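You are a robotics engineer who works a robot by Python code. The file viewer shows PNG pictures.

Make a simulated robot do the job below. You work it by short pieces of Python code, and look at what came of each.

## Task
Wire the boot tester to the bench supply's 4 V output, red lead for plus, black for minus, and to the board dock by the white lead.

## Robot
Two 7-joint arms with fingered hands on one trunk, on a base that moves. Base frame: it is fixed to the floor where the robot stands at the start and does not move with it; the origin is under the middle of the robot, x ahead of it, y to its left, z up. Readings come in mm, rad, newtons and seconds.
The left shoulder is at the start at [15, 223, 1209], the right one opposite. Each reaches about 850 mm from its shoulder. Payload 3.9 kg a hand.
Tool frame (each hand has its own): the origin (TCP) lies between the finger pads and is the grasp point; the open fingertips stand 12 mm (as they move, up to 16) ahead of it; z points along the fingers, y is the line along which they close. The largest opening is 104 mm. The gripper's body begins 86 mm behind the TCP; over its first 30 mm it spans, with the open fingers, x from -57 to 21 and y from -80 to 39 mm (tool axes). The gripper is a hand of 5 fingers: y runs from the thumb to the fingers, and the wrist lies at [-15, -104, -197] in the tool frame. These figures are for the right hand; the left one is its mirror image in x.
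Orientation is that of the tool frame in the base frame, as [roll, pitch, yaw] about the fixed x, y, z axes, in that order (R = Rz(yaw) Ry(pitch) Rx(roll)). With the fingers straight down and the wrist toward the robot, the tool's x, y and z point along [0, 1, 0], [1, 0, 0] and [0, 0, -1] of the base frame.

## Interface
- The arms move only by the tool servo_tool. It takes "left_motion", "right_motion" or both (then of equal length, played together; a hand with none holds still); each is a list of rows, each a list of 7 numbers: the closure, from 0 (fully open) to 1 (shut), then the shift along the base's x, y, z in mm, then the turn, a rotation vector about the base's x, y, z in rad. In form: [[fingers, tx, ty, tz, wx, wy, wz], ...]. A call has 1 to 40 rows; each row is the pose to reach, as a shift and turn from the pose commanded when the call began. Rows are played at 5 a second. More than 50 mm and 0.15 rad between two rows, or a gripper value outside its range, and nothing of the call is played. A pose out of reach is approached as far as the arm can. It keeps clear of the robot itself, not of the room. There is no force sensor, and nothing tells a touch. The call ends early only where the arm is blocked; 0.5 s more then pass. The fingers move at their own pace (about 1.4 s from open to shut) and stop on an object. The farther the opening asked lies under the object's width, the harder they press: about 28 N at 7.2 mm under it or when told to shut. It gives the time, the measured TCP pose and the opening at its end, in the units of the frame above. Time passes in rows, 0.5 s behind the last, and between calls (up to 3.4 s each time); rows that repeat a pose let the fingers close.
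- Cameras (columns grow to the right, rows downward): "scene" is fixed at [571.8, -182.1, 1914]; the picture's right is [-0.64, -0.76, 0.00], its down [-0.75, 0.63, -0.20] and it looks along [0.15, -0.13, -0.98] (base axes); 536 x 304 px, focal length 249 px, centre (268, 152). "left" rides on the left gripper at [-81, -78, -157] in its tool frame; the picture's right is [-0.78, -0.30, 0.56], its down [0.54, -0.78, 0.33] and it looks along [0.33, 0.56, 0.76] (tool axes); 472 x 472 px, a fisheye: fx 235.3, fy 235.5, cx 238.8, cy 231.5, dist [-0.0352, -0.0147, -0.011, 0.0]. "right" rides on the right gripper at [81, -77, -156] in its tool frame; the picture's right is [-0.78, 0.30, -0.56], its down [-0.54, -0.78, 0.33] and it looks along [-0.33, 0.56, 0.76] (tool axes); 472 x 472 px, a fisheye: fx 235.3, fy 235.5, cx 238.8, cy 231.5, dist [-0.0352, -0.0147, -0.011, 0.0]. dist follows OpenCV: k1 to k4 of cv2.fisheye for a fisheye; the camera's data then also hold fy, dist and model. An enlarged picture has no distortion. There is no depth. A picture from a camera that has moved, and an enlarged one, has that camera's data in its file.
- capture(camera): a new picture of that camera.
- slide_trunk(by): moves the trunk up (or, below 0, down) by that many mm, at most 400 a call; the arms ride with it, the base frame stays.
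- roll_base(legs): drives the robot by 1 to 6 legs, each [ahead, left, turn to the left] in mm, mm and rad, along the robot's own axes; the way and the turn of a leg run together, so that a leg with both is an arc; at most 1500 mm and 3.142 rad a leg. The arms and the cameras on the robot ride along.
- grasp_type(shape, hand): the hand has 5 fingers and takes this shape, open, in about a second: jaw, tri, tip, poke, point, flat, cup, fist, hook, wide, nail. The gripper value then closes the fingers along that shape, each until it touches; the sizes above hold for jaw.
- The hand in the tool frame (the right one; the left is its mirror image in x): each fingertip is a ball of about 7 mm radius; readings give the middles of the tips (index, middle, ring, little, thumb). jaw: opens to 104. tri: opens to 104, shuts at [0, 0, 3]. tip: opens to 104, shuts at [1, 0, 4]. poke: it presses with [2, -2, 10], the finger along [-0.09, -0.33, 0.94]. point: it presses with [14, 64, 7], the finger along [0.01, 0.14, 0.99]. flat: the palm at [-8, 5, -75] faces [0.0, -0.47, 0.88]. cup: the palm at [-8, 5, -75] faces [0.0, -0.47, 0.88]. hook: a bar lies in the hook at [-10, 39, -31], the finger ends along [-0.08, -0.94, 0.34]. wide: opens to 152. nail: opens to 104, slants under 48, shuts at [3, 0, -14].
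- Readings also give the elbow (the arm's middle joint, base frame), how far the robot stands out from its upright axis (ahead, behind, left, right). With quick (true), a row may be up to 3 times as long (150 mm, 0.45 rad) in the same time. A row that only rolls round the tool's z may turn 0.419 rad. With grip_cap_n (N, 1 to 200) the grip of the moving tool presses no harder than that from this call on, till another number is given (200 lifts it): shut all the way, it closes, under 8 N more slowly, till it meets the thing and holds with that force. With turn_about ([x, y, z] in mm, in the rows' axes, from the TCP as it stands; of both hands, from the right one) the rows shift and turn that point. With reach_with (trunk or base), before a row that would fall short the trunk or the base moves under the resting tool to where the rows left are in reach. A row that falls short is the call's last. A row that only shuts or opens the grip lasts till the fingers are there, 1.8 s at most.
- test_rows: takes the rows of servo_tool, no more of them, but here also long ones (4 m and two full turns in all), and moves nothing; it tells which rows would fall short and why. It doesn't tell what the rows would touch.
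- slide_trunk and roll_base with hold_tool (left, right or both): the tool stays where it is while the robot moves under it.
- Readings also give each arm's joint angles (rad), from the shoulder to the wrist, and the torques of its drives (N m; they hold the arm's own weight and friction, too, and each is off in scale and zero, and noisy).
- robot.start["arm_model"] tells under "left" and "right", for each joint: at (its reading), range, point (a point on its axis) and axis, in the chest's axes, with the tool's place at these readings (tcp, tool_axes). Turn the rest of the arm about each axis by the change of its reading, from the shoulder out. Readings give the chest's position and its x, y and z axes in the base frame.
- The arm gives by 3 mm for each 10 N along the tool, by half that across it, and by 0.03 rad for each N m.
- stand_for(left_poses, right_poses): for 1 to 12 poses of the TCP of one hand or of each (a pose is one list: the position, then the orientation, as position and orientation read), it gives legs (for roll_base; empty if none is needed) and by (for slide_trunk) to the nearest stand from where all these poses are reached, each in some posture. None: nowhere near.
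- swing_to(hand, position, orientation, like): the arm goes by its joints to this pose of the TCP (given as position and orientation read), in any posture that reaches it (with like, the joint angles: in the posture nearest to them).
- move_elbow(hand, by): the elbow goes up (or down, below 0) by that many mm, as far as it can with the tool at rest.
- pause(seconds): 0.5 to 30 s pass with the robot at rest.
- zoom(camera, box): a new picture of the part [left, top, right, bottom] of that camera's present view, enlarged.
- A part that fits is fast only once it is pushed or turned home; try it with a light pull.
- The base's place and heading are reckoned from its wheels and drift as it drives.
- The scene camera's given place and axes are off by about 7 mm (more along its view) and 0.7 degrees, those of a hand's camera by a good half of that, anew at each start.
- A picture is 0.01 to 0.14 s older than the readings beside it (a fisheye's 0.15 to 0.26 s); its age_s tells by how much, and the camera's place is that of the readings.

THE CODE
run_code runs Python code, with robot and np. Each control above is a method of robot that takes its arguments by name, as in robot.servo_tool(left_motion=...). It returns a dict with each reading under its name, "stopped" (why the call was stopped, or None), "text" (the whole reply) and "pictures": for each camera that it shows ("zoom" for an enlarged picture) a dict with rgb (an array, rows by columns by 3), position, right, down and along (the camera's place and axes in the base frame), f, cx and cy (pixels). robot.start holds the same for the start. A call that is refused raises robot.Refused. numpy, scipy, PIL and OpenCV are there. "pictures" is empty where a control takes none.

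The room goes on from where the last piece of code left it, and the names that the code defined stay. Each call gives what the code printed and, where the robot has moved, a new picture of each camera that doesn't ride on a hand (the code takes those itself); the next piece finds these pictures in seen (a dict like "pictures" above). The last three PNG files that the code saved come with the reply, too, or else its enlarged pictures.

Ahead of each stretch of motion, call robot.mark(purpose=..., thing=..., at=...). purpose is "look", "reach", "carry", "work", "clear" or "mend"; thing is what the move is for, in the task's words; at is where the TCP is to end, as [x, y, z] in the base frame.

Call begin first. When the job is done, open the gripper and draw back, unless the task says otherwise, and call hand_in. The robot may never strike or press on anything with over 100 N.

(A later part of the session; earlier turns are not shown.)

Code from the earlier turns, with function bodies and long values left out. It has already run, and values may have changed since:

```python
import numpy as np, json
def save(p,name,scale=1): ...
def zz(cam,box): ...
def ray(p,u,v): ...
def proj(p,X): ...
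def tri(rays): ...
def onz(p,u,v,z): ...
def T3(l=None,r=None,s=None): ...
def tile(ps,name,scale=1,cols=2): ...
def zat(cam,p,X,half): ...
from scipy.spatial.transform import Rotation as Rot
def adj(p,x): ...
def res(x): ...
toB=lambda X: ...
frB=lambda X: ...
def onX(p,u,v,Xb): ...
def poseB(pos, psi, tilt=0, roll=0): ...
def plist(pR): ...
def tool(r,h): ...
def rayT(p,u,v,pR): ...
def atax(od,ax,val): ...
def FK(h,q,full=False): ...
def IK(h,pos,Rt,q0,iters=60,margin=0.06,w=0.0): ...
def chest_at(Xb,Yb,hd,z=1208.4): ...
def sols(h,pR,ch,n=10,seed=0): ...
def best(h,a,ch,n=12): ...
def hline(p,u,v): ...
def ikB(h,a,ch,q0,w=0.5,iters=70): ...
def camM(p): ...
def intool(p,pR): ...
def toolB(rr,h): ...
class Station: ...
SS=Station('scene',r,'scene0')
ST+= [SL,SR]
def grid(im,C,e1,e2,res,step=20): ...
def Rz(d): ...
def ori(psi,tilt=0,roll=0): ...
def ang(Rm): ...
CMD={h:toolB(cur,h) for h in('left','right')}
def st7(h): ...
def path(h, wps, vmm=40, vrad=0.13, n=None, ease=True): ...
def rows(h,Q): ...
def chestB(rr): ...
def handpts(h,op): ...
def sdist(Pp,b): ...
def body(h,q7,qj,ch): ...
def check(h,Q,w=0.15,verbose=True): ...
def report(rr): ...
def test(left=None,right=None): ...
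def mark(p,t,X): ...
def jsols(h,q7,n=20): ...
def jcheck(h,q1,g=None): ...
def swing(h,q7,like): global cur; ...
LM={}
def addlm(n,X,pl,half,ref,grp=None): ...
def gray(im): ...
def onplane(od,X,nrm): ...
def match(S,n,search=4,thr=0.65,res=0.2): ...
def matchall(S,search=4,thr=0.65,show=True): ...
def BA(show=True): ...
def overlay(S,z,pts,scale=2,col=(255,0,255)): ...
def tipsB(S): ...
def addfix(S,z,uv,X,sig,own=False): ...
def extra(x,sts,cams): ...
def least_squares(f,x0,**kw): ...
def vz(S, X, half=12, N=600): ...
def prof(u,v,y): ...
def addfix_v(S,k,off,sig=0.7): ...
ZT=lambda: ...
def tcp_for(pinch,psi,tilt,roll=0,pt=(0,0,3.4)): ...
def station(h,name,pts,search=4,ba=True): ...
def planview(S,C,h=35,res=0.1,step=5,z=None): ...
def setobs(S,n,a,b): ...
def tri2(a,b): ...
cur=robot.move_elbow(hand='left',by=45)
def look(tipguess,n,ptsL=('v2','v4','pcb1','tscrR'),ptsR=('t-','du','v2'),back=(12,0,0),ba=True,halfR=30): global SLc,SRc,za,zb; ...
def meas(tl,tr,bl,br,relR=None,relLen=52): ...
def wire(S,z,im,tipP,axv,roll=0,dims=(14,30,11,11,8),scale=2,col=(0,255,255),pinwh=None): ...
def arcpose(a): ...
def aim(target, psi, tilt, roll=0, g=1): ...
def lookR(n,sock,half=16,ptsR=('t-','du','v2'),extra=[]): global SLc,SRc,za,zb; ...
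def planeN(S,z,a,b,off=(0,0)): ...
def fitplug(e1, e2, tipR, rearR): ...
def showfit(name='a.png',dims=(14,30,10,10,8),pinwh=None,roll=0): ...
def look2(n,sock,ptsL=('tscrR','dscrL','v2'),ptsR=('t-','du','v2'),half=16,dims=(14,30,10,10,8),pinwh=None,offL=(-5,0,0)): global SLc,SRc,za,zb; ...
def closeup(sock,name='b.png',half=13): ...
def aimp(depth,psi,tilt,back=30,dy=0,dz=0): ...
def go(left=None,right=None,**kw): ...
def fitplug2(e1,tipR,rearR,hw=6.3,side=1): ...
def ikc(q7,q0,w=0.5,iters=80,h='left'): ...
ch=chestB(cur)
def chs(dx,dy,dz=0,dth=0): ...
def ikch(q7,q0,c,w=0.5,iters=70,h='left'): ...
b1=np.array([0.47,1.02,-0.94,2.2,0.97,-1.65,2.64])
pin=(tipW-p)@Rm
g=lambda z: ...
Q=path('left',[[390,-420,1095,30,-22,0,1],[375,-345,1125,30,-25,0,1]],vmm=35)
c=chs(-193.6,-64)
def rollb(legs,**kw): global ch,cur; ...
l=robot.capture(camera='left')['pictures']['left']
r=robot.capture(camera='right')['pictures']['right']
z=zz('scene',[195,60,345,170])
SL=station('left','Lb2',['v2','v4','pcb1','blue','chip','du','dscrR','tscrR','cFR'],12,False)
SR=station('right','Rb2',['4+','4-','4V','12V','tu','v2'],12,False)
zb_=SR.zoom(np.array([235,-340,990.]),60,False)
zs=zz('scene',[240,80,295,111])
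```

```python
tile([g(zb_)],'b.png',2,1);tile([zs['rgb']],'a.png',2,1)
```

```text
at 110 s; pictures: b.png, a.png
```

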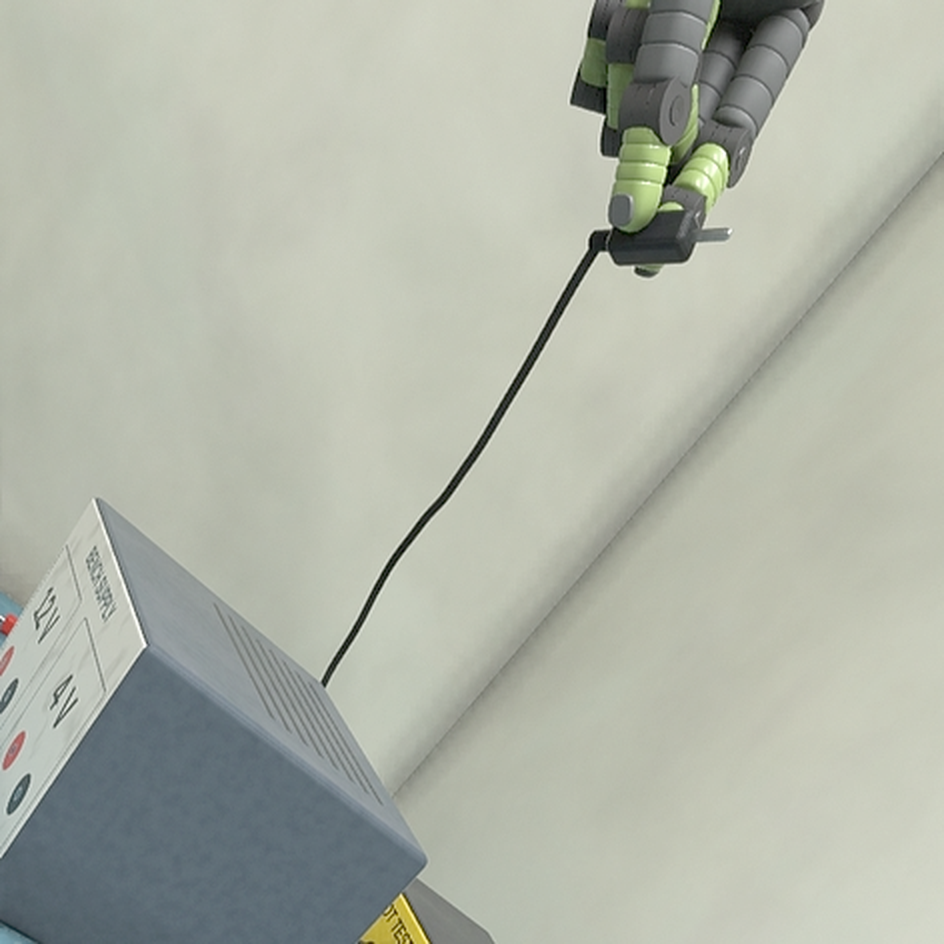

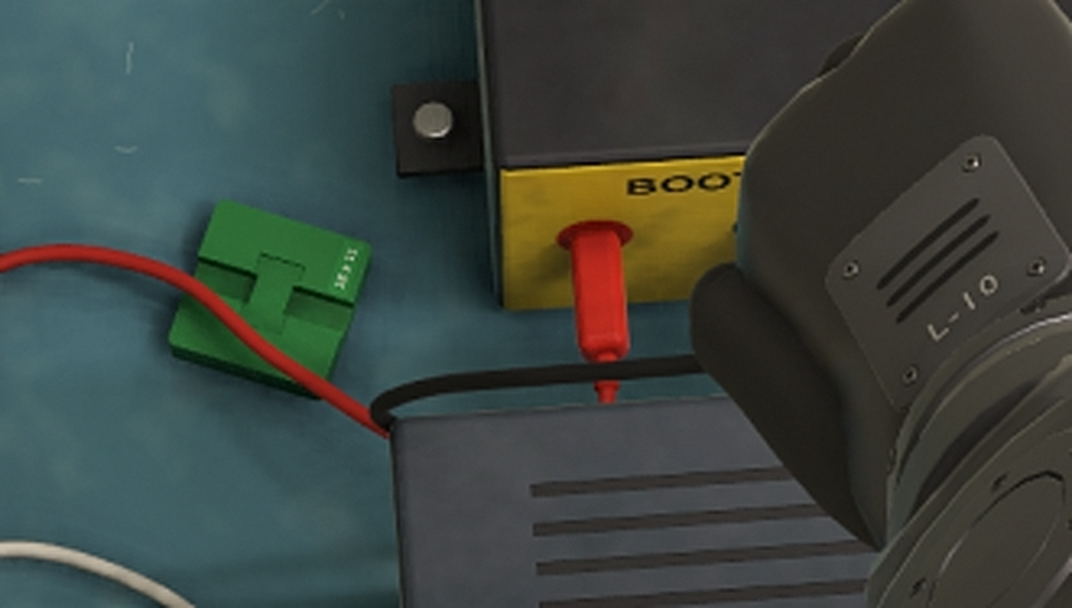

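```python
ST=[S for S in ST if S.name not in('Lb2','Rb2')]
Q=path('left',[[245,-440,1105,30,-22,0,1],[325,-510,1045,30,-18,0,1]],vmm=35)
check('left',Q)
go(left=np.vstack([Q,Q[-1]]))
SL=Station('left',cur,'x');SR=Station('right',cur,'x')
za_=SL.zoom(np.array([275,-340,850.]),50,False);zb_=SR.zoom(np.array([280,-420,960.]),70,False)
tile([g(za_),g(zb_)],'b.png',2)
z=zz('scene',[215,65,325,140]);tile([z],'a.png',2,1)
```

```text
left 8 rows ikerr 0.0 q [ 1.6   0.38 -1.46  1.1   1.03 -1.15  1.31] elbow [ -63. -345. 1198.] {}
left at [ 322.28 -511.61 1044.8 ] ang [ 30.47 -18.11   0.03] err [-2.72 -1.61 -0.2 ] open 6.7 q [ 1.78  0.38 -1.81  1.13  1.25 -1.    1.42] elb [ -70. -347. 1247.]
right at [  94.43 -786.55  894.2 ] ang [ 72.07   0.   -24.9 ] err [ 1.26 -0.45 -2.4 ] open 103.9 q [ 0.89  1.07 -1.23  1.91 -1.28  0.45  2.35] elb [ -138. -1189.  1084.]
t 113.2 stopped None chest [-372.09 -713.93 1194.7 ] tipsL [[-1.6, 10.7, 3.7], [-0.8, -12.3, 3.7]]
tau [25.13, 1.3, 6.45, -2.8, -0.51, 0.21, -0.16]
at 113 s; pictures: scene, b.png, a.png
```

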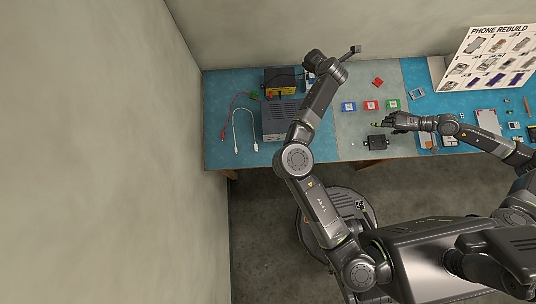

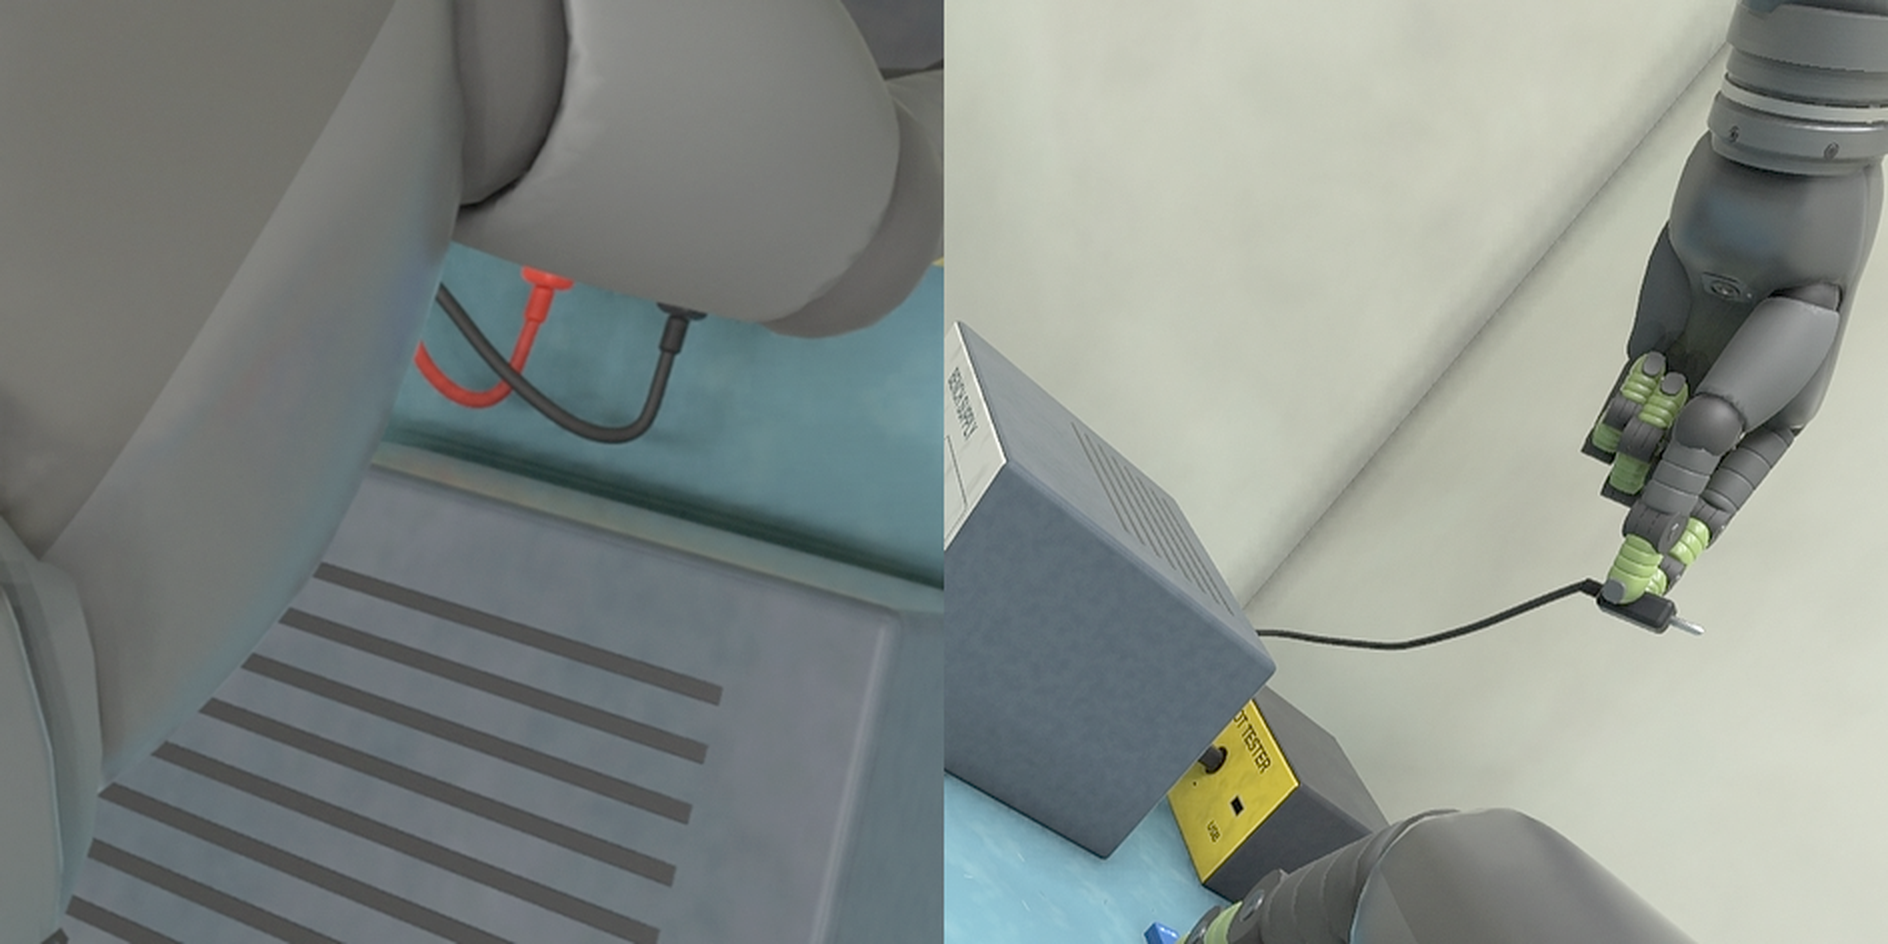

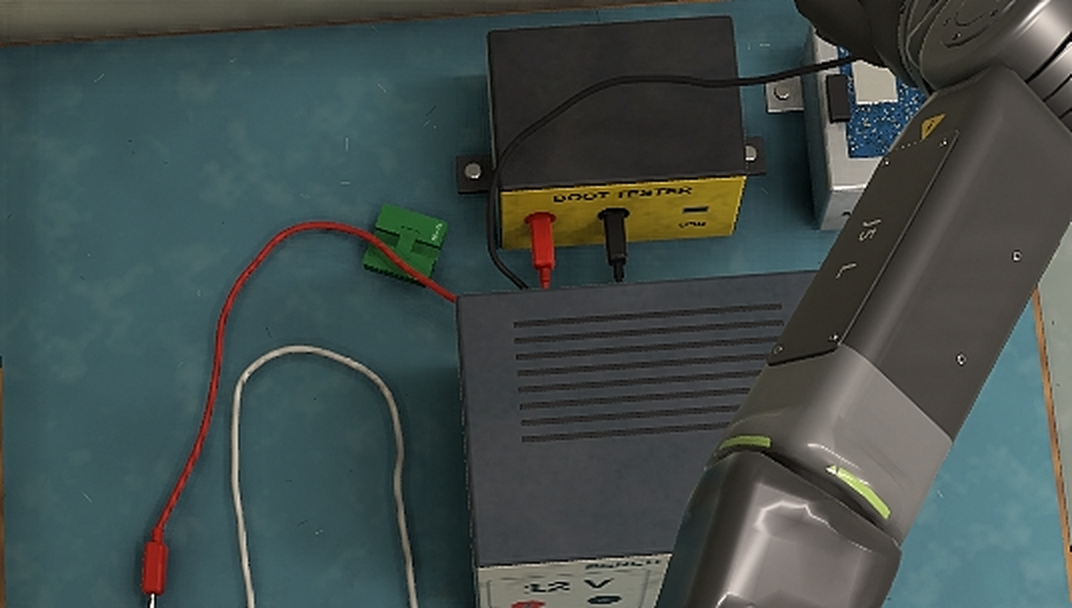

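```python
Q=path('left',[[295,-625,1000,22,-18,0,1],[240,-685,905,25,-18,0,1],[140,-640,858,45,-20,5,1]],vmm=35)
check('left',Q);test(Q)
```

```text
left 13 rows ikerr 0.0 q [ 1.05  0.33 -1.38  1.74  0.42 -1.61  2.1 ] elbow [-101. -367. 1033.] {'table': (48, 'itip', 12)}
every row is in reach
left fingertips at the last pose, as now bent (base frame): [[617.0, -660.0, 853.0], [604.0, -632.0, 907.0], [599.0, -615.0, 908.0], [595.0, -602.0, 910.0], [595.0, -663.0, 856.0]]
at 113 s; pictures: scene
```

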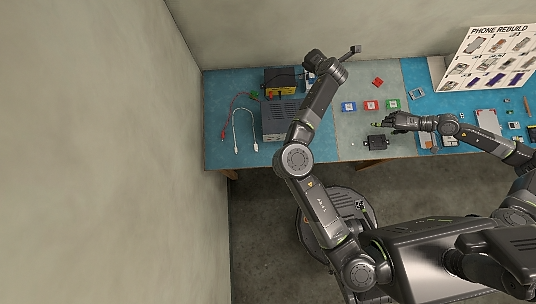

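```python
def handgap(QL,QR=None):
    if QR is None:QR=[st7('right')]*len(QL)
    w=(1e9,)
    for i,(a,b) in enumerate(zip(QL,QR)):
        Pa,ra,na=body('left',a,None,None);Pb,rb,nb=body('right',b,None,None)
        d=np.linalg.norm(Pa[:,None]-Pb[None],axis=2)-ra[:,None]-rb[None];k=np.unravel_index(d.argmin(),d.shape)
        if d[k]<w[0]:w=(round(float(d[k])),na[k[0]],nb[k[1]],i)
    print('handgap',w);return w[0]
if handgap(Q)>30:
    go(left=np.vstack([Q,Q[-1]]))
    l=robot.capture(camera='left')['pictures']['left'];r=robot.capture(camera='right')['pictures']['right']
    tile([g(l),r['rgb']],'b.png',2)
    z=zz('scene',[215,65,345,170]);tile([z],'a.png',2,1)
```

```text
handgap (52, 'tMCP', 'itip', 10)
left at [ 138.61 -641.14  857.1 ] ang [ 45.55 -19.73   4.94] err [-1.39 -1.14 -0.9 ] open 7.6 q [ 1.53  0.28 -1.97  1.74  0.77 -1.33  2.52] elb [ -53. -377. 1167.]
right at [  94.47 -786.77  894.1 ] ang [ 72.07   0.   -24.96] err [ 1.3  -0.67 -2.5 ] open 103.9 q [ 0.89  1.06 -1.23  1.91 -1.28  0.45  2.34] elb [ -140. -1191.  1089.]
t 116.5 stopped None chest [-372.53 -714.   1196.8 ] tipsL [[-1.1, 9.3, 3.5], [-0.6, -12.7, 2.3]]
tau [21.54, 0.61, 5.85, -1.42, -0.65, -0.47, -0.14]
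at 117 s; pictures: scene, b.png, a.png
```

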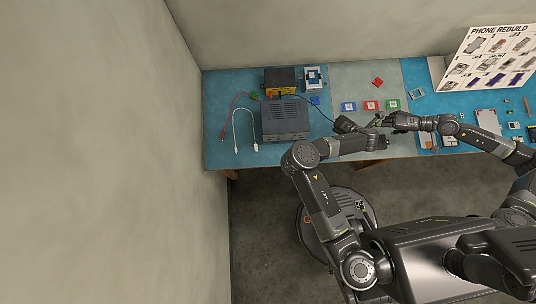

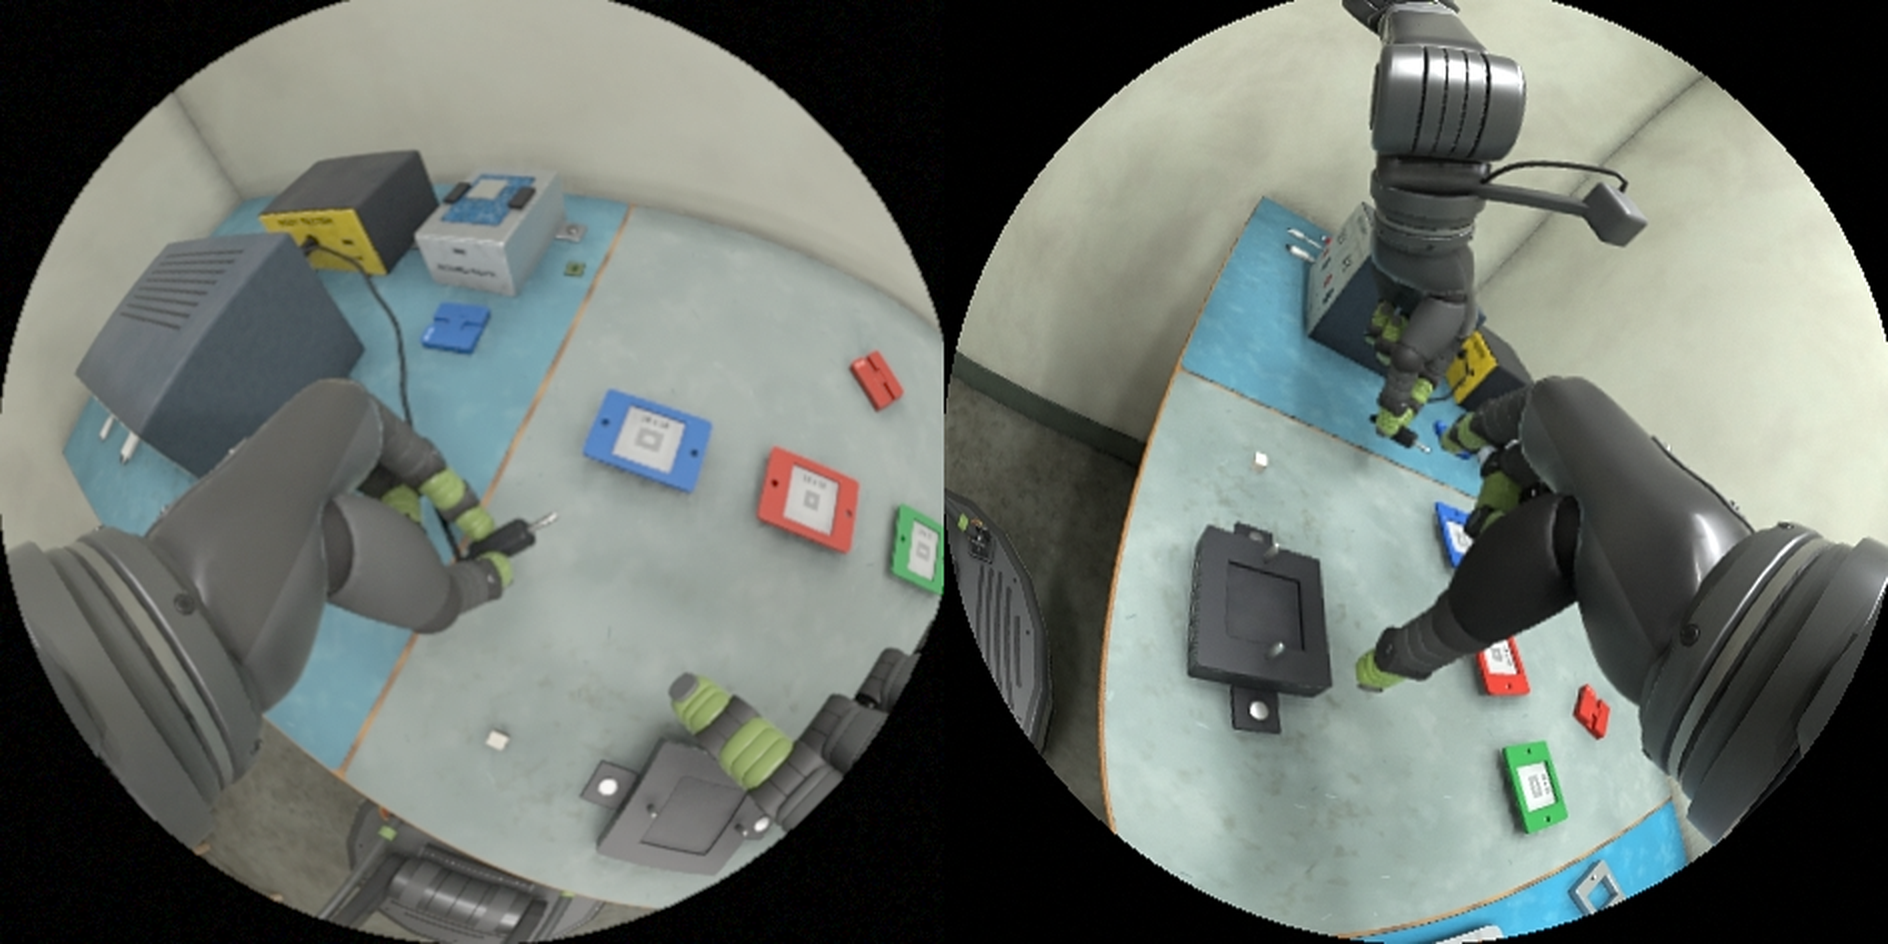

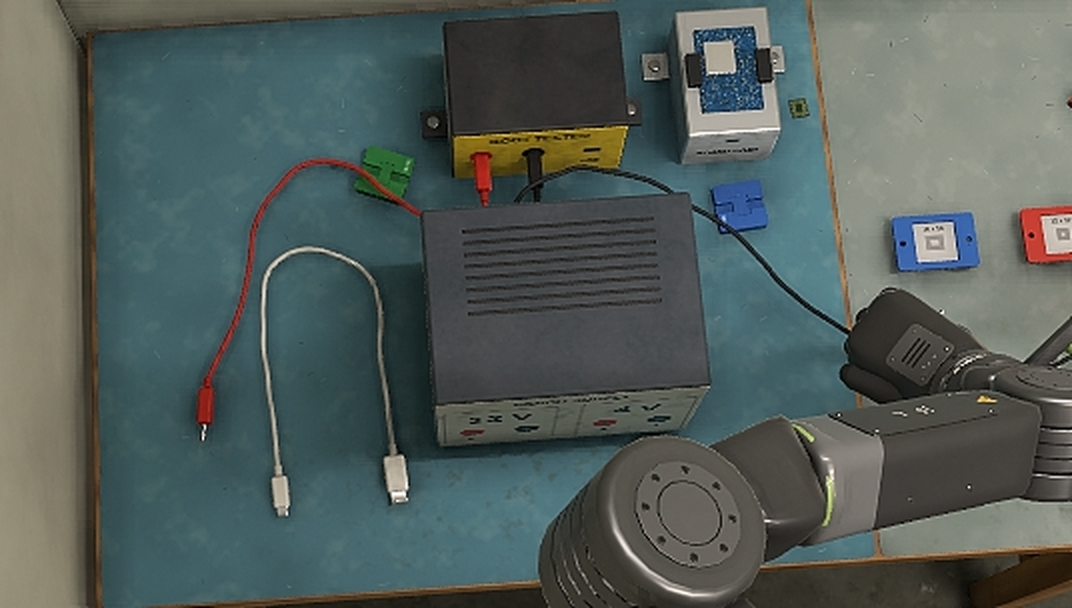

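```python
SL=Station('left',cur,'x')
za_=SL.zoom(np.array([280,-420,860.]),48,False)
zs=SS.zoom(np.array([280,-430,860.]),25,False)
print(zs['rgb'].shape)
tile([g(za_)],'b.png',2,1);tile([g(zs)],'a.png',2,1)
```

```text
(304, 536, 3)
at 117 s; pictures: b.png, a.png
```

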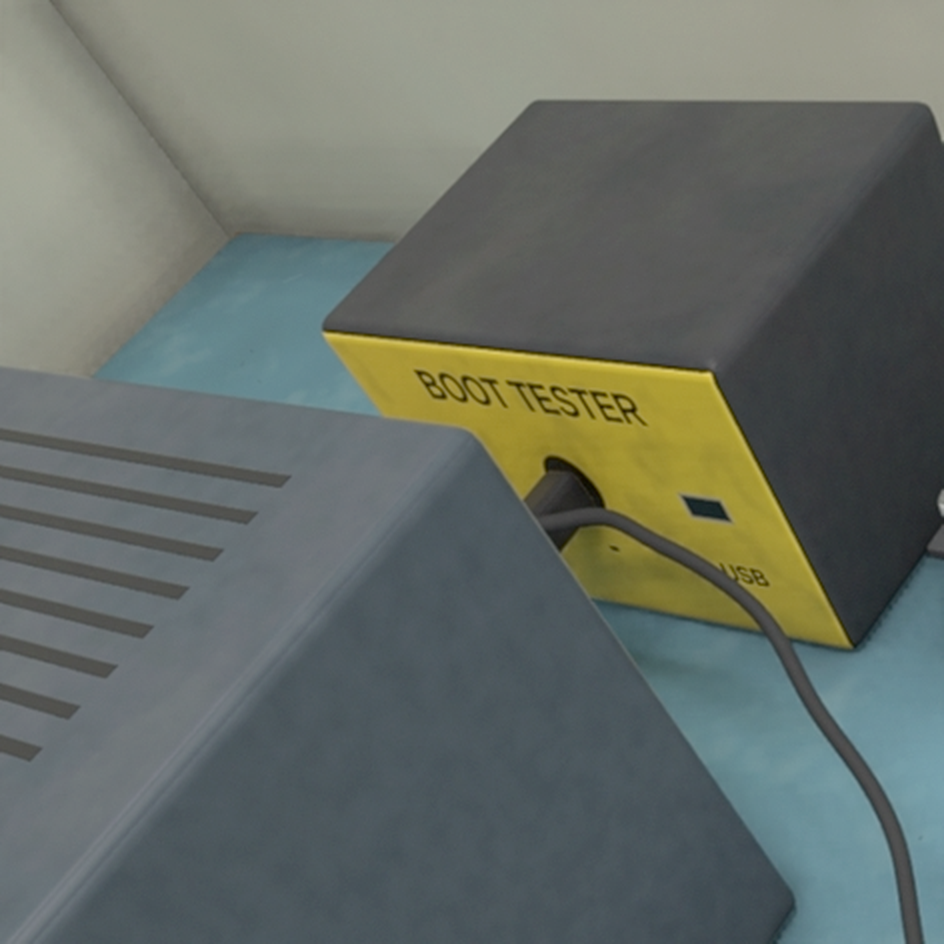

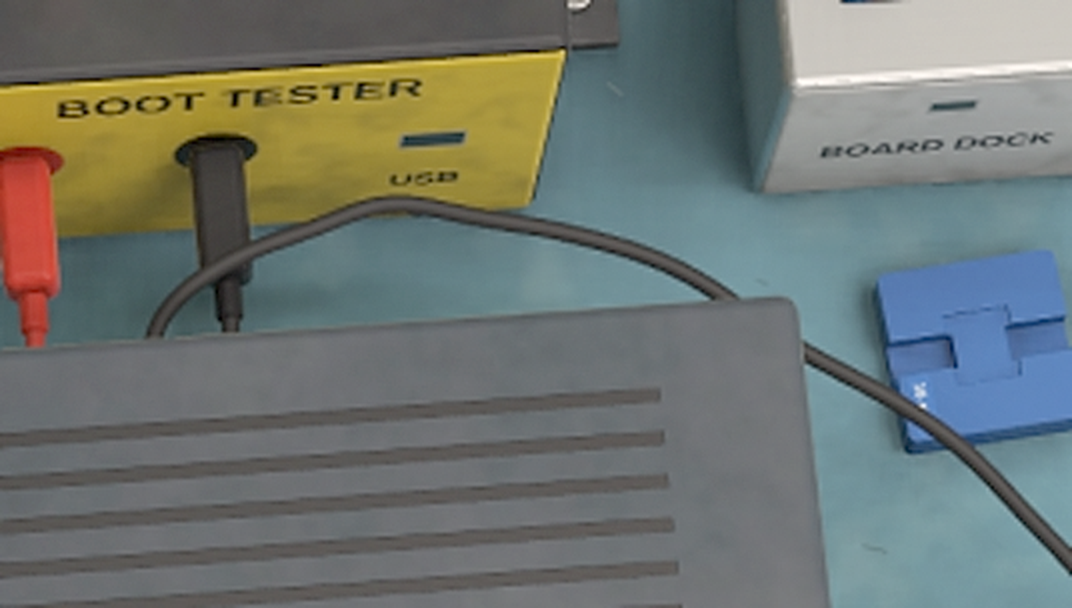

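```python
def curve3d(Sa,za,pa,Sb,zb,pb,sc=2):
    pb=np.array(pb,float);t=np.r_[0,np.cumsum(np.linalg.norm(np.diff(pb,axis=0),axis=1))];tt=np.linspace(0,t[-1],300)
    pbb=np.stack([np.interp(tt,t,pb[:,0]),np.interp(tt,t,pb[:,1])],1);rb=[Sb.ray(zb,*(p/sc)) for p in pbb];out=[]
    for p in pa:
        ra=Sa.ray(za,*(np.array(p)/sc));res=[tri([ra,r]) for r in rb];e=[np.max(r[1]) for r in res];k=int(np.argmin(e));out.append(res[k][0]);print(p,res[k][0].round(1),round(float(e[k]),1))
    return np.array(out)
cv=curve3d(SL,za_,[(545,522),(600,515),(660,543),(725,583),(770,630),(810,700),(870,785),(905,870),(912,940)],SS,zs,[(155,335),(175,300),(240,260),(320,225),(390,204),(480,213),(600,242),(680,270),(730,298),(805,352),(900,405),(980,465),(1070,565)])
print(toolB(cur,'left')[0])
```

```text
(545, 522) [ 251.9 -470.2  904.2] 0.0
(600, 515) [ 270.9 -457.8  889.3] 0.0
(660, 543) [ 308.2 -416.5  847.6] 0.0
(725, 583) [ 315.1 -421.8  831.1] 0.0
(770, 630) [ 332.1 -405.8  799. ] 0.0
(810, 700) [ 272.1 -486.   846.4] 0.0
(870, 785) [ 360.5 -373.6  701. ] 0.0
(905, 870) [ 241.6 -526.2  838.4] 0.1
(912, 940) [ 227.  -536.3  837.5] 0.1
[ 138.61 -641.14  857.1 ]
at 117 s; pictures: none, as the robot has not moved
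```

```python
SLc=Station('left',cur,'x');SRc=Station('right',cur,'x')
p,Rm=SLc.tool;tg=p+Rm@pin
za=SLc.zoom(p+Rm@pin*0.5,39,False);zb=SRc.zoom(p+Rm@pin*0.4,39,False)
showfit()
```

```text
at 117 s; pictures: a.png
```

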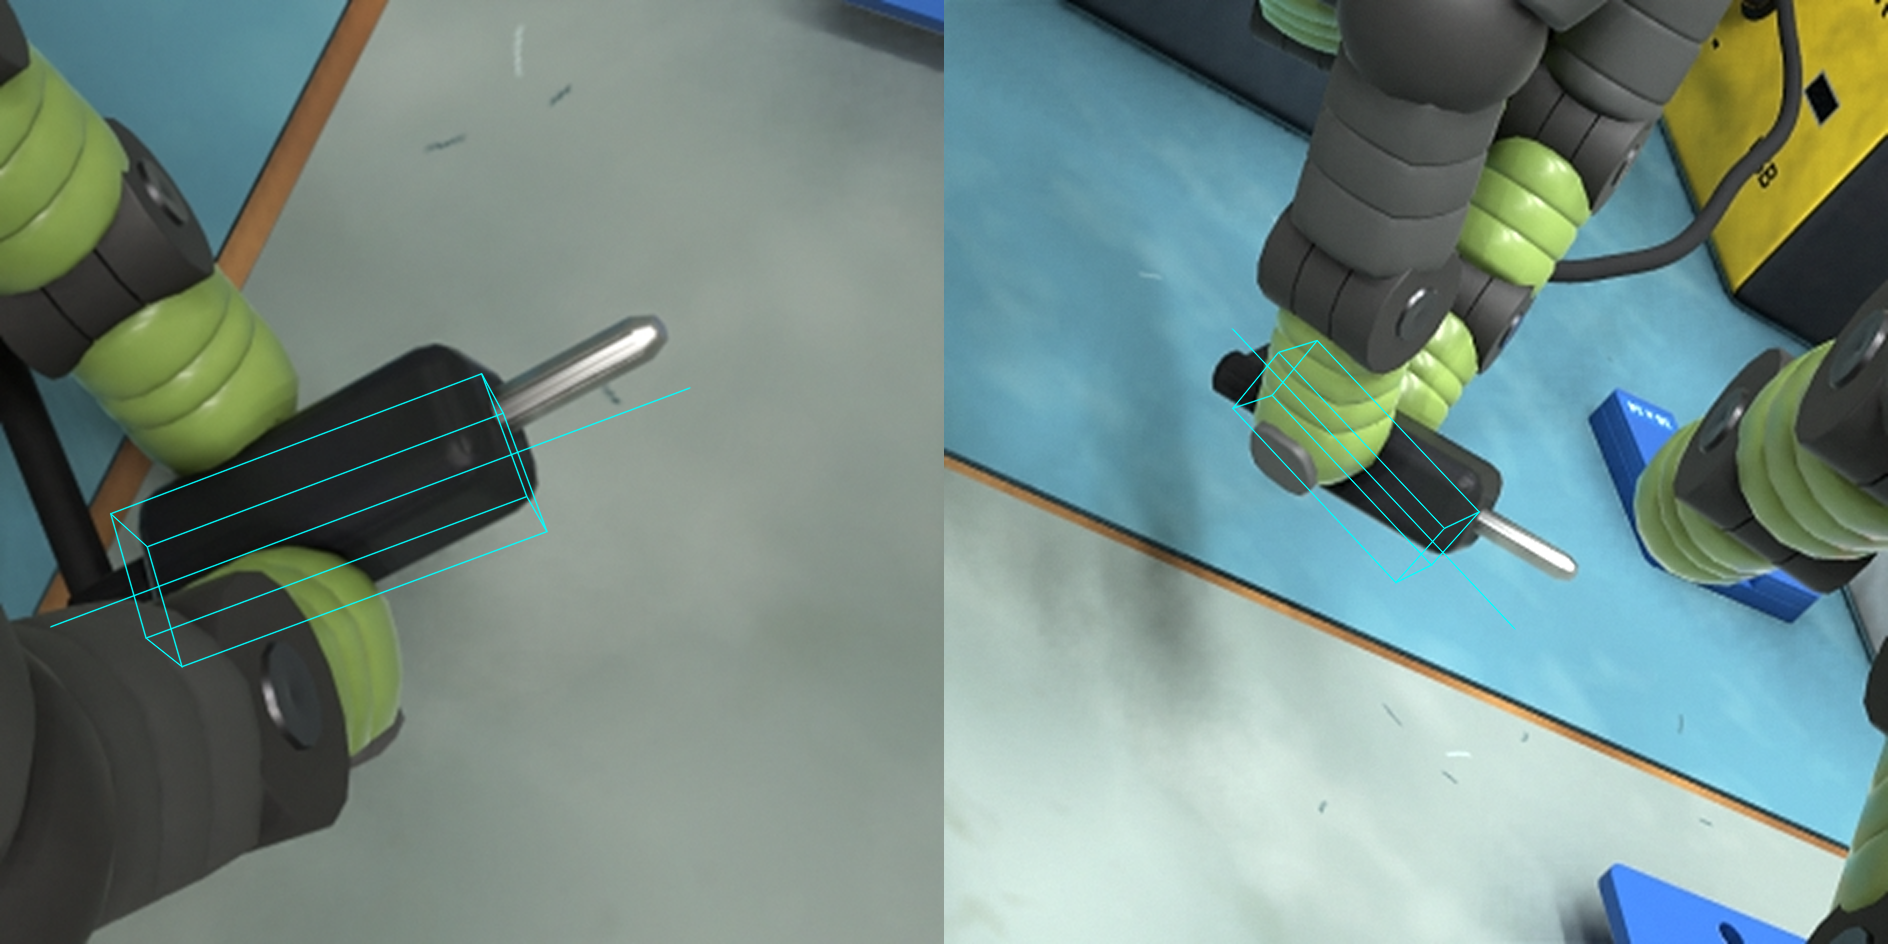

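```python
tipW,pin,ax=meas((660,328),(1574,571),(508,408),(1480,516),(1218,370))
A=np.array([291,-368,842.])
def sph(el,az,r):
    e,a=np.radians(el),np.radians(az);return A+r*np.array([np.cos(e)*np.cos(a),np.cos(e)*np.sin(a),np.sin(e)])
print(sph(58,-100,390))
for W in ([[200,-640,980,30,-35,0,1],[240,-590,1120,5,-65,0,1],list(sph(58,-100,390))+[-5,-75,0,1]],):
    Q=path('left',W,vmm=38);check('left',Q);test(Q);handgap(Q)
    print([round(float(np.linalg.norm(q[:3]-A))) for q in Q])
```

```text
tip (array([ 162.68, -667.18,  861.58]), [0.4, 0.4]) len 13.3 yaw -45.6 pitch 18.7
  long: len 52.6 pitch 19.5
  in tool [-34.8   -2.12   7.89] [-1.   -0.05  0.01] gamma -0.2
[ 255.11 -571.53 1172.74]
left 13 rows ikerr 0.0 q [ 1.2   0.52 -0.74  1.21  1.89 -0.93  0.58] elbow [-106. -304. 1098.] {}
every row is in reach
left fingertips at the last pose, as now bent (base frame): [[744.0, -682.0, 1172.0], [774.0, -628.0, 1179.0], [781.0, -617.0, 1165.0], [785.0, -611.0, 1154.0], [728.0, -666.0, 1173.0]]
handgap (67, 'tMCP', 'itip', 0)
[309, 306, 307, 314, 323, 330, 335, 341, 348, 359, 374, 385, 390]
at 117 s; pictures: scene
```

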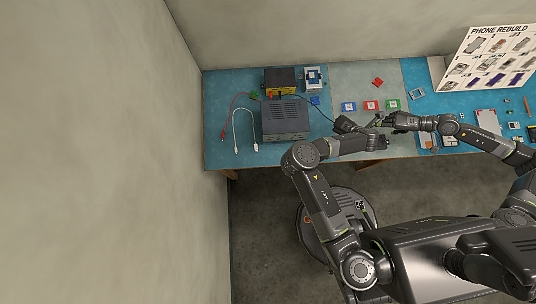

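```python
Q=path('left',[[200,-620,970,30,-35,0,1],[240,-555,1090,8,-62,0,1],list(sph(58,-100,392))+[-5,-76,0,1]],vmm=38)
check('left',Q);print([round(float(np.linalg.norm(q[:3]-A))) for q in Q])
mark('mend','black lead, curl at the tester',Q[-1])
go(left=np.vstack([Q,Q[-1]]))
SR=Station('right',cur,'x');zb_=SR.zoom(np.array([270,-450,1020.]),110,False)
zs=SS.zoom(np.array([280,-430,860.]),45,False)
tile([g(zb_)],'b.png',2,1);tile([g(zs)],'a.png',2,1)
```

```text
left 13 rows ikerr 0.0 q [ 1.2   0.52 -0.73  1.21  1.9  -0.92  0.58] elbow [-107. -304. 1097.] {}
[308, 302, 297, 296, 297, 295, 293, 297, 310, 331, 359, 382, 392]
left at [ 252.   -573.17 1173.9 ] ang [ -4.62 -76.04   0.53] err [-2.93 -0.6  -0.53] open 9.3 q [ 2.08  0.5  -2.47  1.24  0.83  0.71  2.61] elb [-116. -310. 1315.]
right at [  94.41 -786.19  894.3 ] ang [ 72.07   0.   -24.9 ] err [ 1.24 -0.09 -2.3 ] open 103.9 q [ 0.89  1.07 -1.23  1.91 -1.28  0.45  2.34] elb [ -138. -1190.  1085.]
t 120.0 stopped None chest [-371.72 -712.91 1194.5 ] tipsL [[-1.1, 9.3, 3.5], [0.6, -11.3, 3.1]]
tau [22.85, 0.45, 6.21, -4.43, 1.16, 0.14, -0.16]
at 120 s; pictures: scene, b.png, a.png
```

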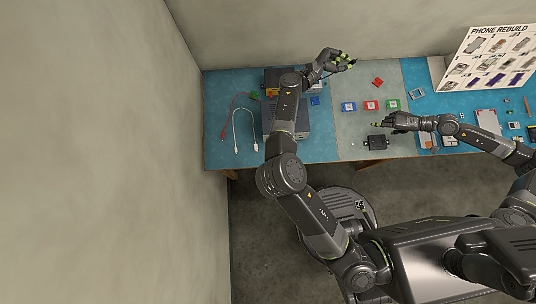

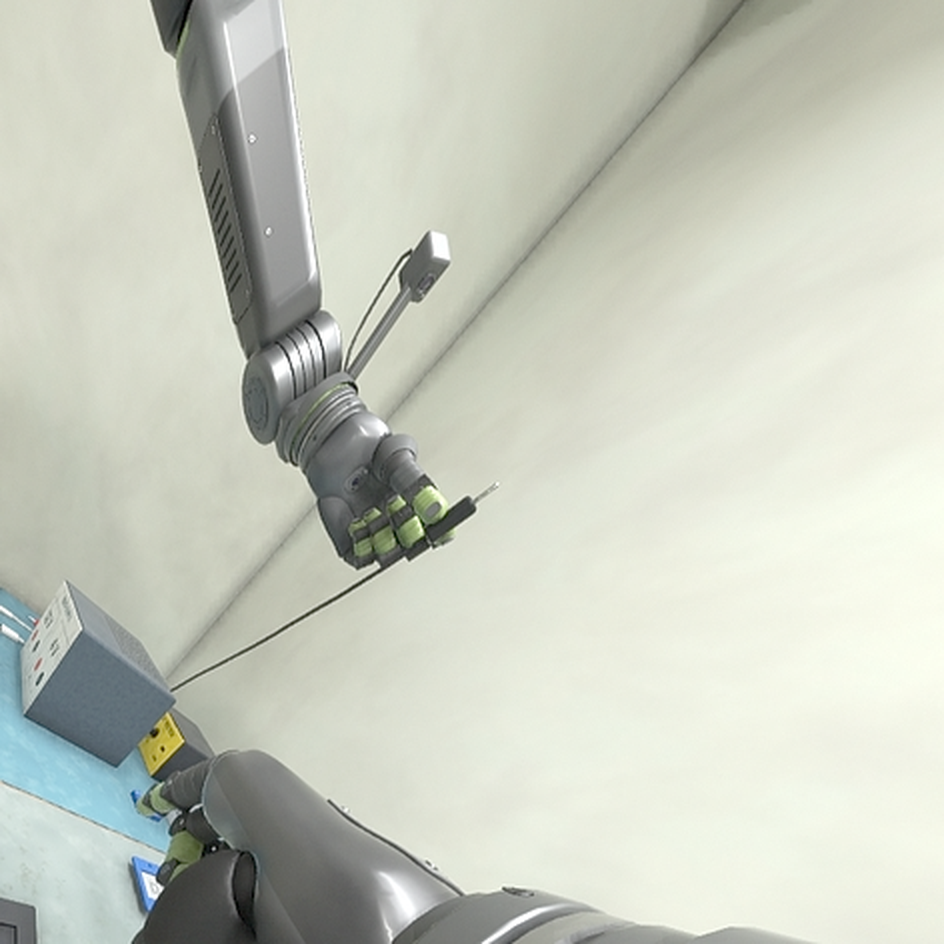

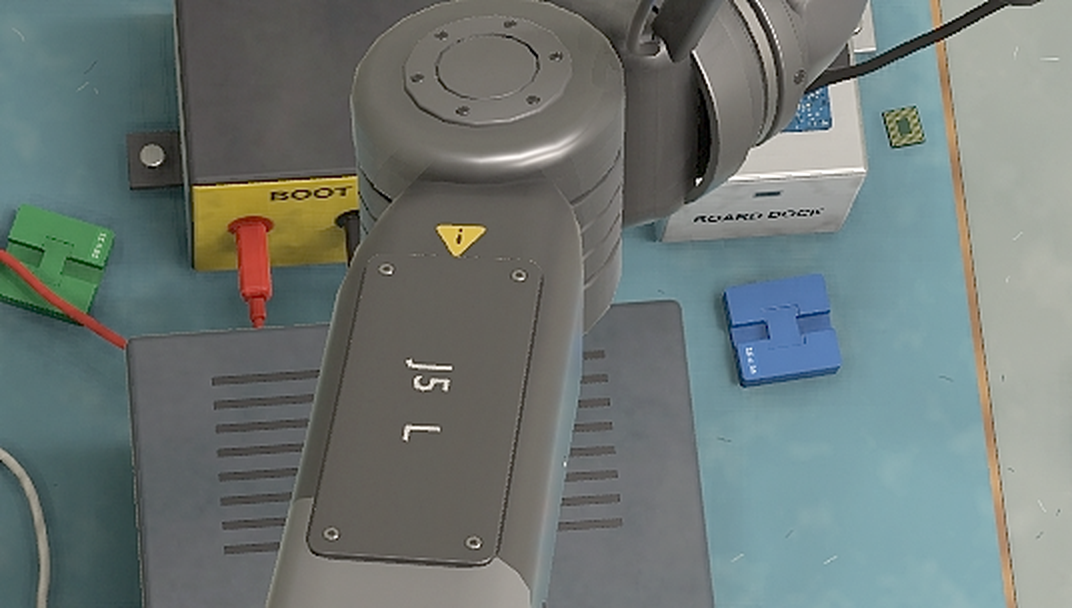

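```python
SLc=Station('left',cur,'x');SRc=SR
p,Rm=SLc.tool
za=SLc.zoom(p+Rm@pin*0.5,39,False);zb=SRc.zoom(p+Rm@pin*0.3,25,False)
showfit()
z1=SR.zoom(np.array([300,-380,880.]),36,False);tile([g(z1)],'b.png',2,1)
```

```text
at 120 s; pictures: a.png, b.png
```

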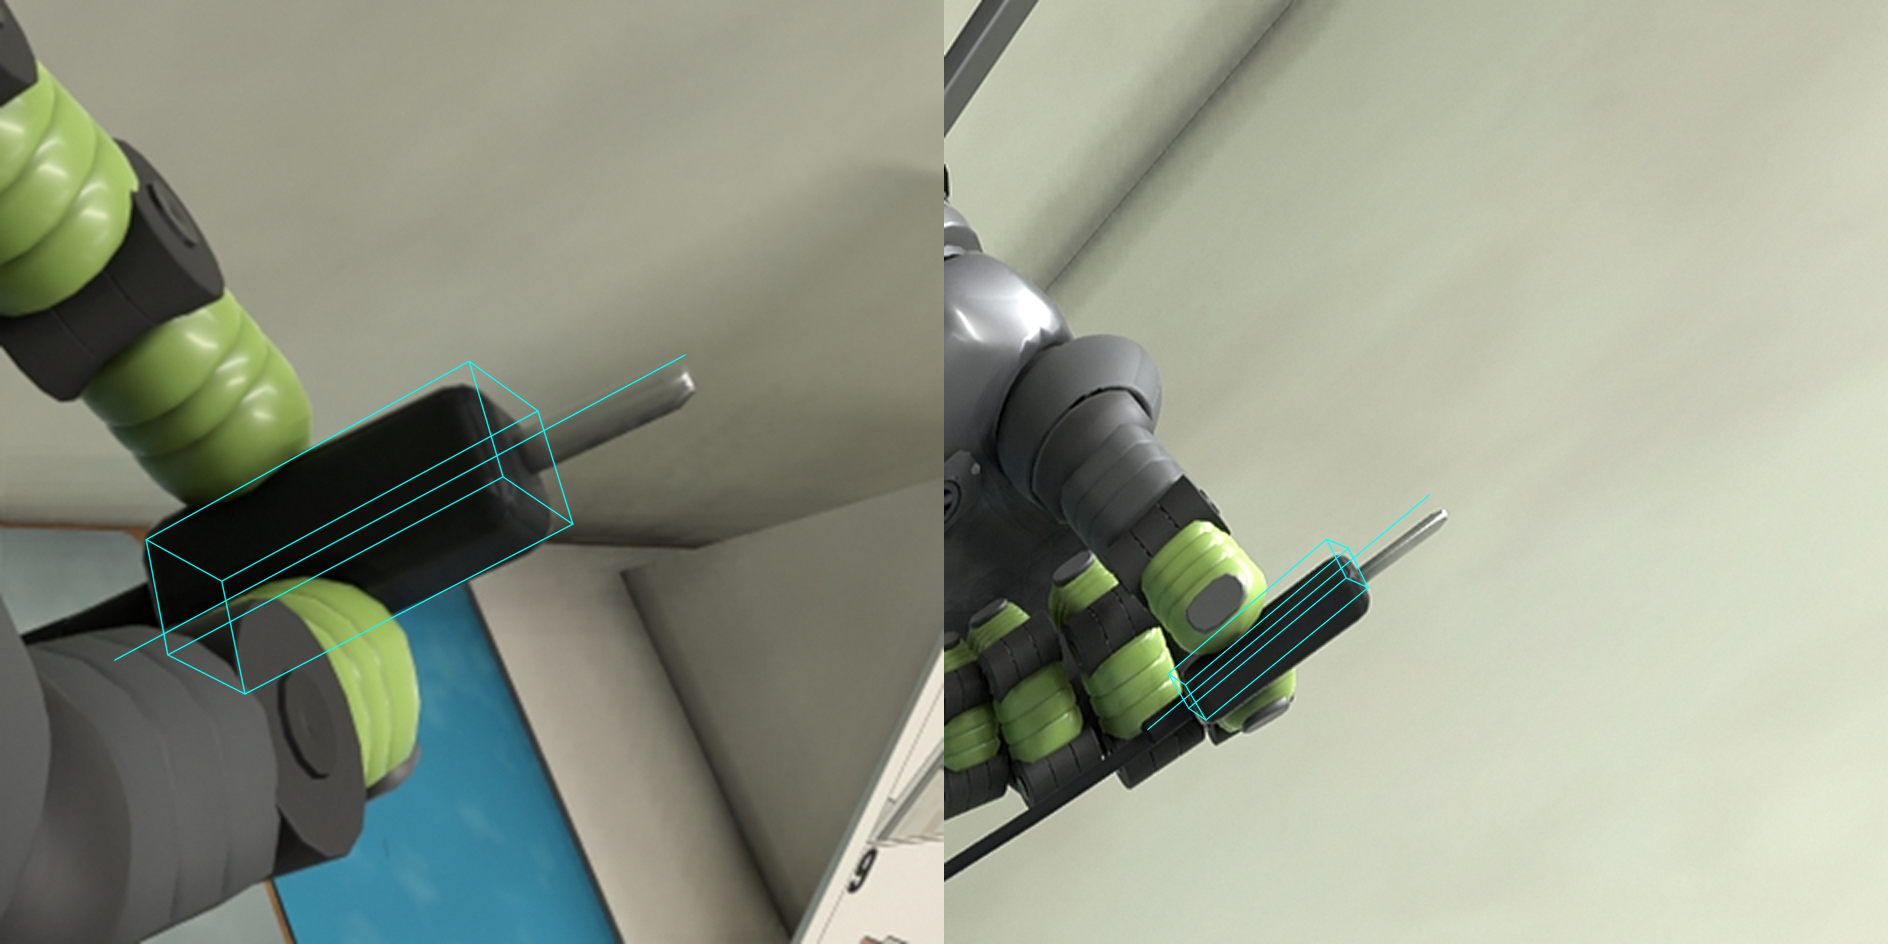

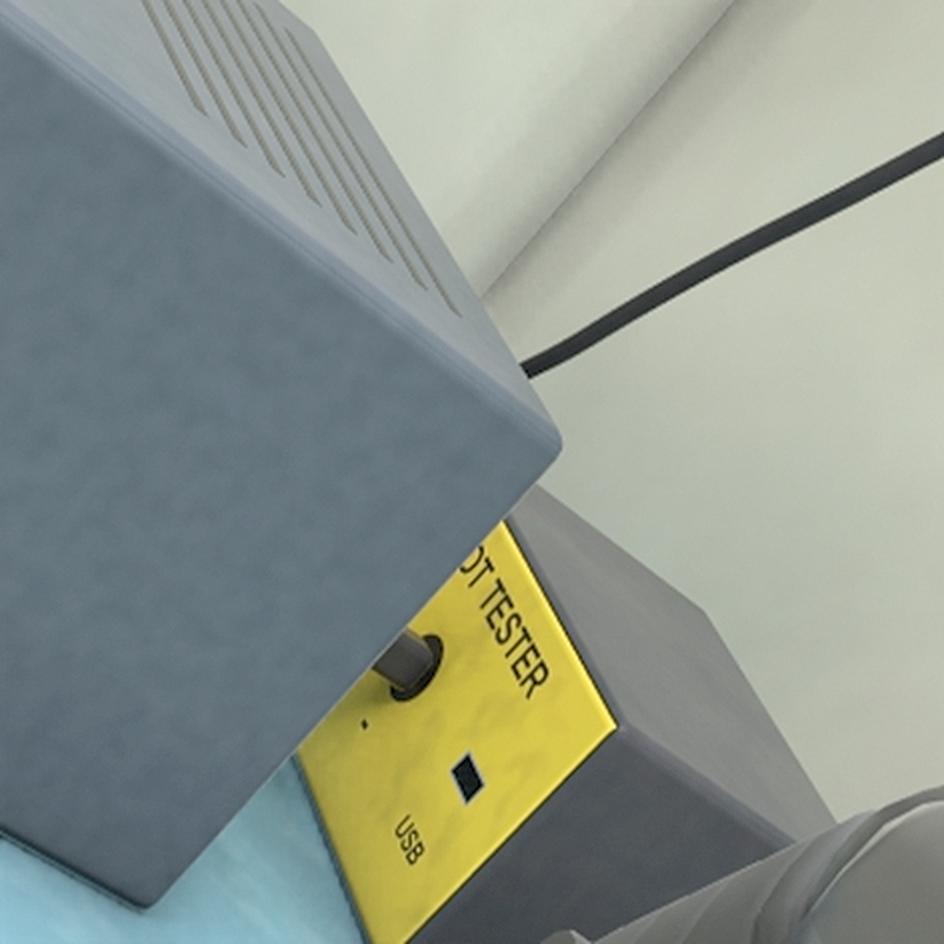

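```python
WL=[list(sph(40,-106,385))+[-3,-58,0,1],[165,-665,975,8,-40,0,1],[75,-615,872,38,-22,8,1],[42,-540,832,70,-15,22,1],[38,-478,878,86,-14,30,1],[48,-447,866,89,-8,30,1]]
QL=path('left',WL,vmm=34)
n=len(QL);print(n)
QRm=path('right',[[45,-700,880,55,0,-25,0]],n=7)
QR=np.vstack([[st7('right')]*(n-7),QRm])
check('left',QL);check('right',QR);handgap(QL,QR);test(QL,QR)
print(QL.round(0))
```

```text
23
left 23 rows ikerr 0.0 q [ 0.95  0.88 -1.12  1.96  1.01 -1.68  2.47] elbow [-206. -225. 1067.] {'table': (20, 'itip', 17), 'supply': (44, 'iMCP', 22)}
right 23 rows ikerr 0.0 q [ 1.28  0.87 -1.89  2.19 -0.09 -0.57  1.39] elbow [  -66. -1139.  1118.] {'table': (46, 'ttip', 22)}
handgap (64, 'ttip', 'itip', 9)
every row is in reach
left fingertips at the last pose, as now bent (base frame): [[652.0, -445.0, 857.0], [649.0, -420.0, 914.0], [635.0, -409.0, 920.0], [625.0, -400.0, 923.0], [640.0, -459.0, 869.0]]
right fingertips at the last pose, as now bent (base frame): [[548.0, -634.0, 901.0], [479.0, -667.0, 920.0], [478.0, -685.0, 925.0], [477.0, -696.0, 930.0], [447.0, -669.0, 851.0]]
[[ 250. -584. 1167.   -5.  -74.    0.    1.]
 [ 241. -606. 1151.   -5.  -70.    0.    1.]
 [ 229. -628. 1130.   -4.  -66.    0.    1.]
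 [ 217. -646. 1105.   -4.  -61.    0.    1.]
 [ 204. -654. 1076.   -2.  -56.    0.    1.]
 [ 193. -659. 1045.   -0.  -51.    0.    1.]
 [ 182. -663. 1014.    3.  -46.    0.    1.]
 [ 169. -665.  983.    7.  -41.    0.    1.]
 [ 152. -663.  955.   12.  -37.    0.    1.]
 [ 132. -655.  931.   17.  -32.    2.    1.]
 [ 112. -644.  910.   23.  -29.    3.    1.]
 [  94. -632.  892.   29.  -25.    5.    1.]
 [  79. -619.  876.   36.  -23.    7.    1.]
 [  69. -607.  864.   42.  -21.   10.    1.]
 [  60. -593.  853.   49.  -19.   12.    1.]
 [  53. -579.  843.   55.  -17.   15.    1.]
 [  47. -563.  836.   62.  -16.   18.    1.]
 [  43. -545.  832.   68.  -15.   21.    1.]
 [  40. -526.  840.   75.  -15.   24.    1.]
 [  39. -504.  863.   81.  -15.   28.    1.]
 [  38. -476.  878.   86.  -14.   30.    1.]
 [  45. -455.  871.   88.  -10.   30.    1.]
 [  48. -447.  866.   89.   -8.   30.    1.]]
at 120 s; pictures: scene
```

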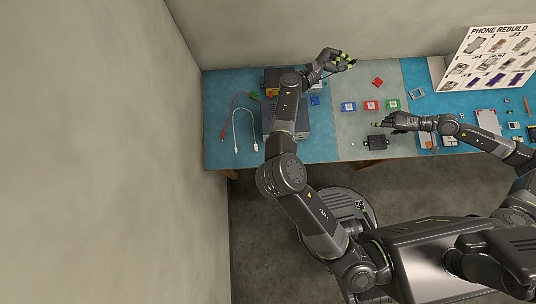

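```python
WL=[list(sph(40,-104,388))+[-3,-58,0,1],list(sph(21,-108,385))+[5,-42,0,1],[85,-660,885,30,-26,5,1],[38,-560,834,65,-17,20,1]]
QL=path('left',WL,vmm=34)
check('left',QL);gap=handgap(QL);test(QL)
if gap>20:
    mark('carry','black lead to the supply 4 V minus',[66,-445,846])
    go(left=np.vstack([QL,QL[-1]]))
    l=robot.capture(camera='left')['pictures']['left'];r=robot.capture(camera='right')['pictures']['right']
    tile([g(l),r['rgb']],'b.png',2)
    z=zz('scene',[215,65,345,170]);tile([z],'a.png',2,1)
```

```text
left 20 rows ikerr 0.0 q [ 0.81  0.59 -1.19  2.06  0.55 -1.77  2.36] elbow [-178. -294.  999.] {'table': (22, 'itip', 19), 'supply': (57, 'iPIP', 19)}
handgap (28, 'ttip', 'itip', 10)
every row is in reach
left fingertips at the last pose, as now bent (base frame): [[580.0, -532.0, 827.0], [573.0, -506.0, 883.0], [563.0, -490.0, 886.0], [556.0, -479.0, 888.0], [561.0, -541.0, 835.0]]
left at [  34.35 -560.94  834.5 ] ang [ 65.28 -17.02  19.83] err [-3.65 -0.94  0.5 ] open 6.7 q [ 1.44  0.61 -1.92  2.07  0.86 -1.4   2.79] elb [-108. -285. 1147.]
right at [  94.37 -786.47  894.2 ] ang [ 72.07   0.   -24.9 ] err [ 1.2  -0.37 -2.4 ] open 103.9 q [ 0.89  1.07 -1.23  1.91 -1.28  0.45  2.34] elb [ -135. -1187.  1087.]
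t 124.8 stopped None chest [-373.32 -713.1  1193.8 ] tipsL [[-0.8, 10.6, 4.1], [0.2, -10.8, 4.0]]
tau [17.97, 1.84, 5.05, 0.11, -0.3, -0.43, -0.15]
at 126 s; pictures: scene, b.png, a.png
```

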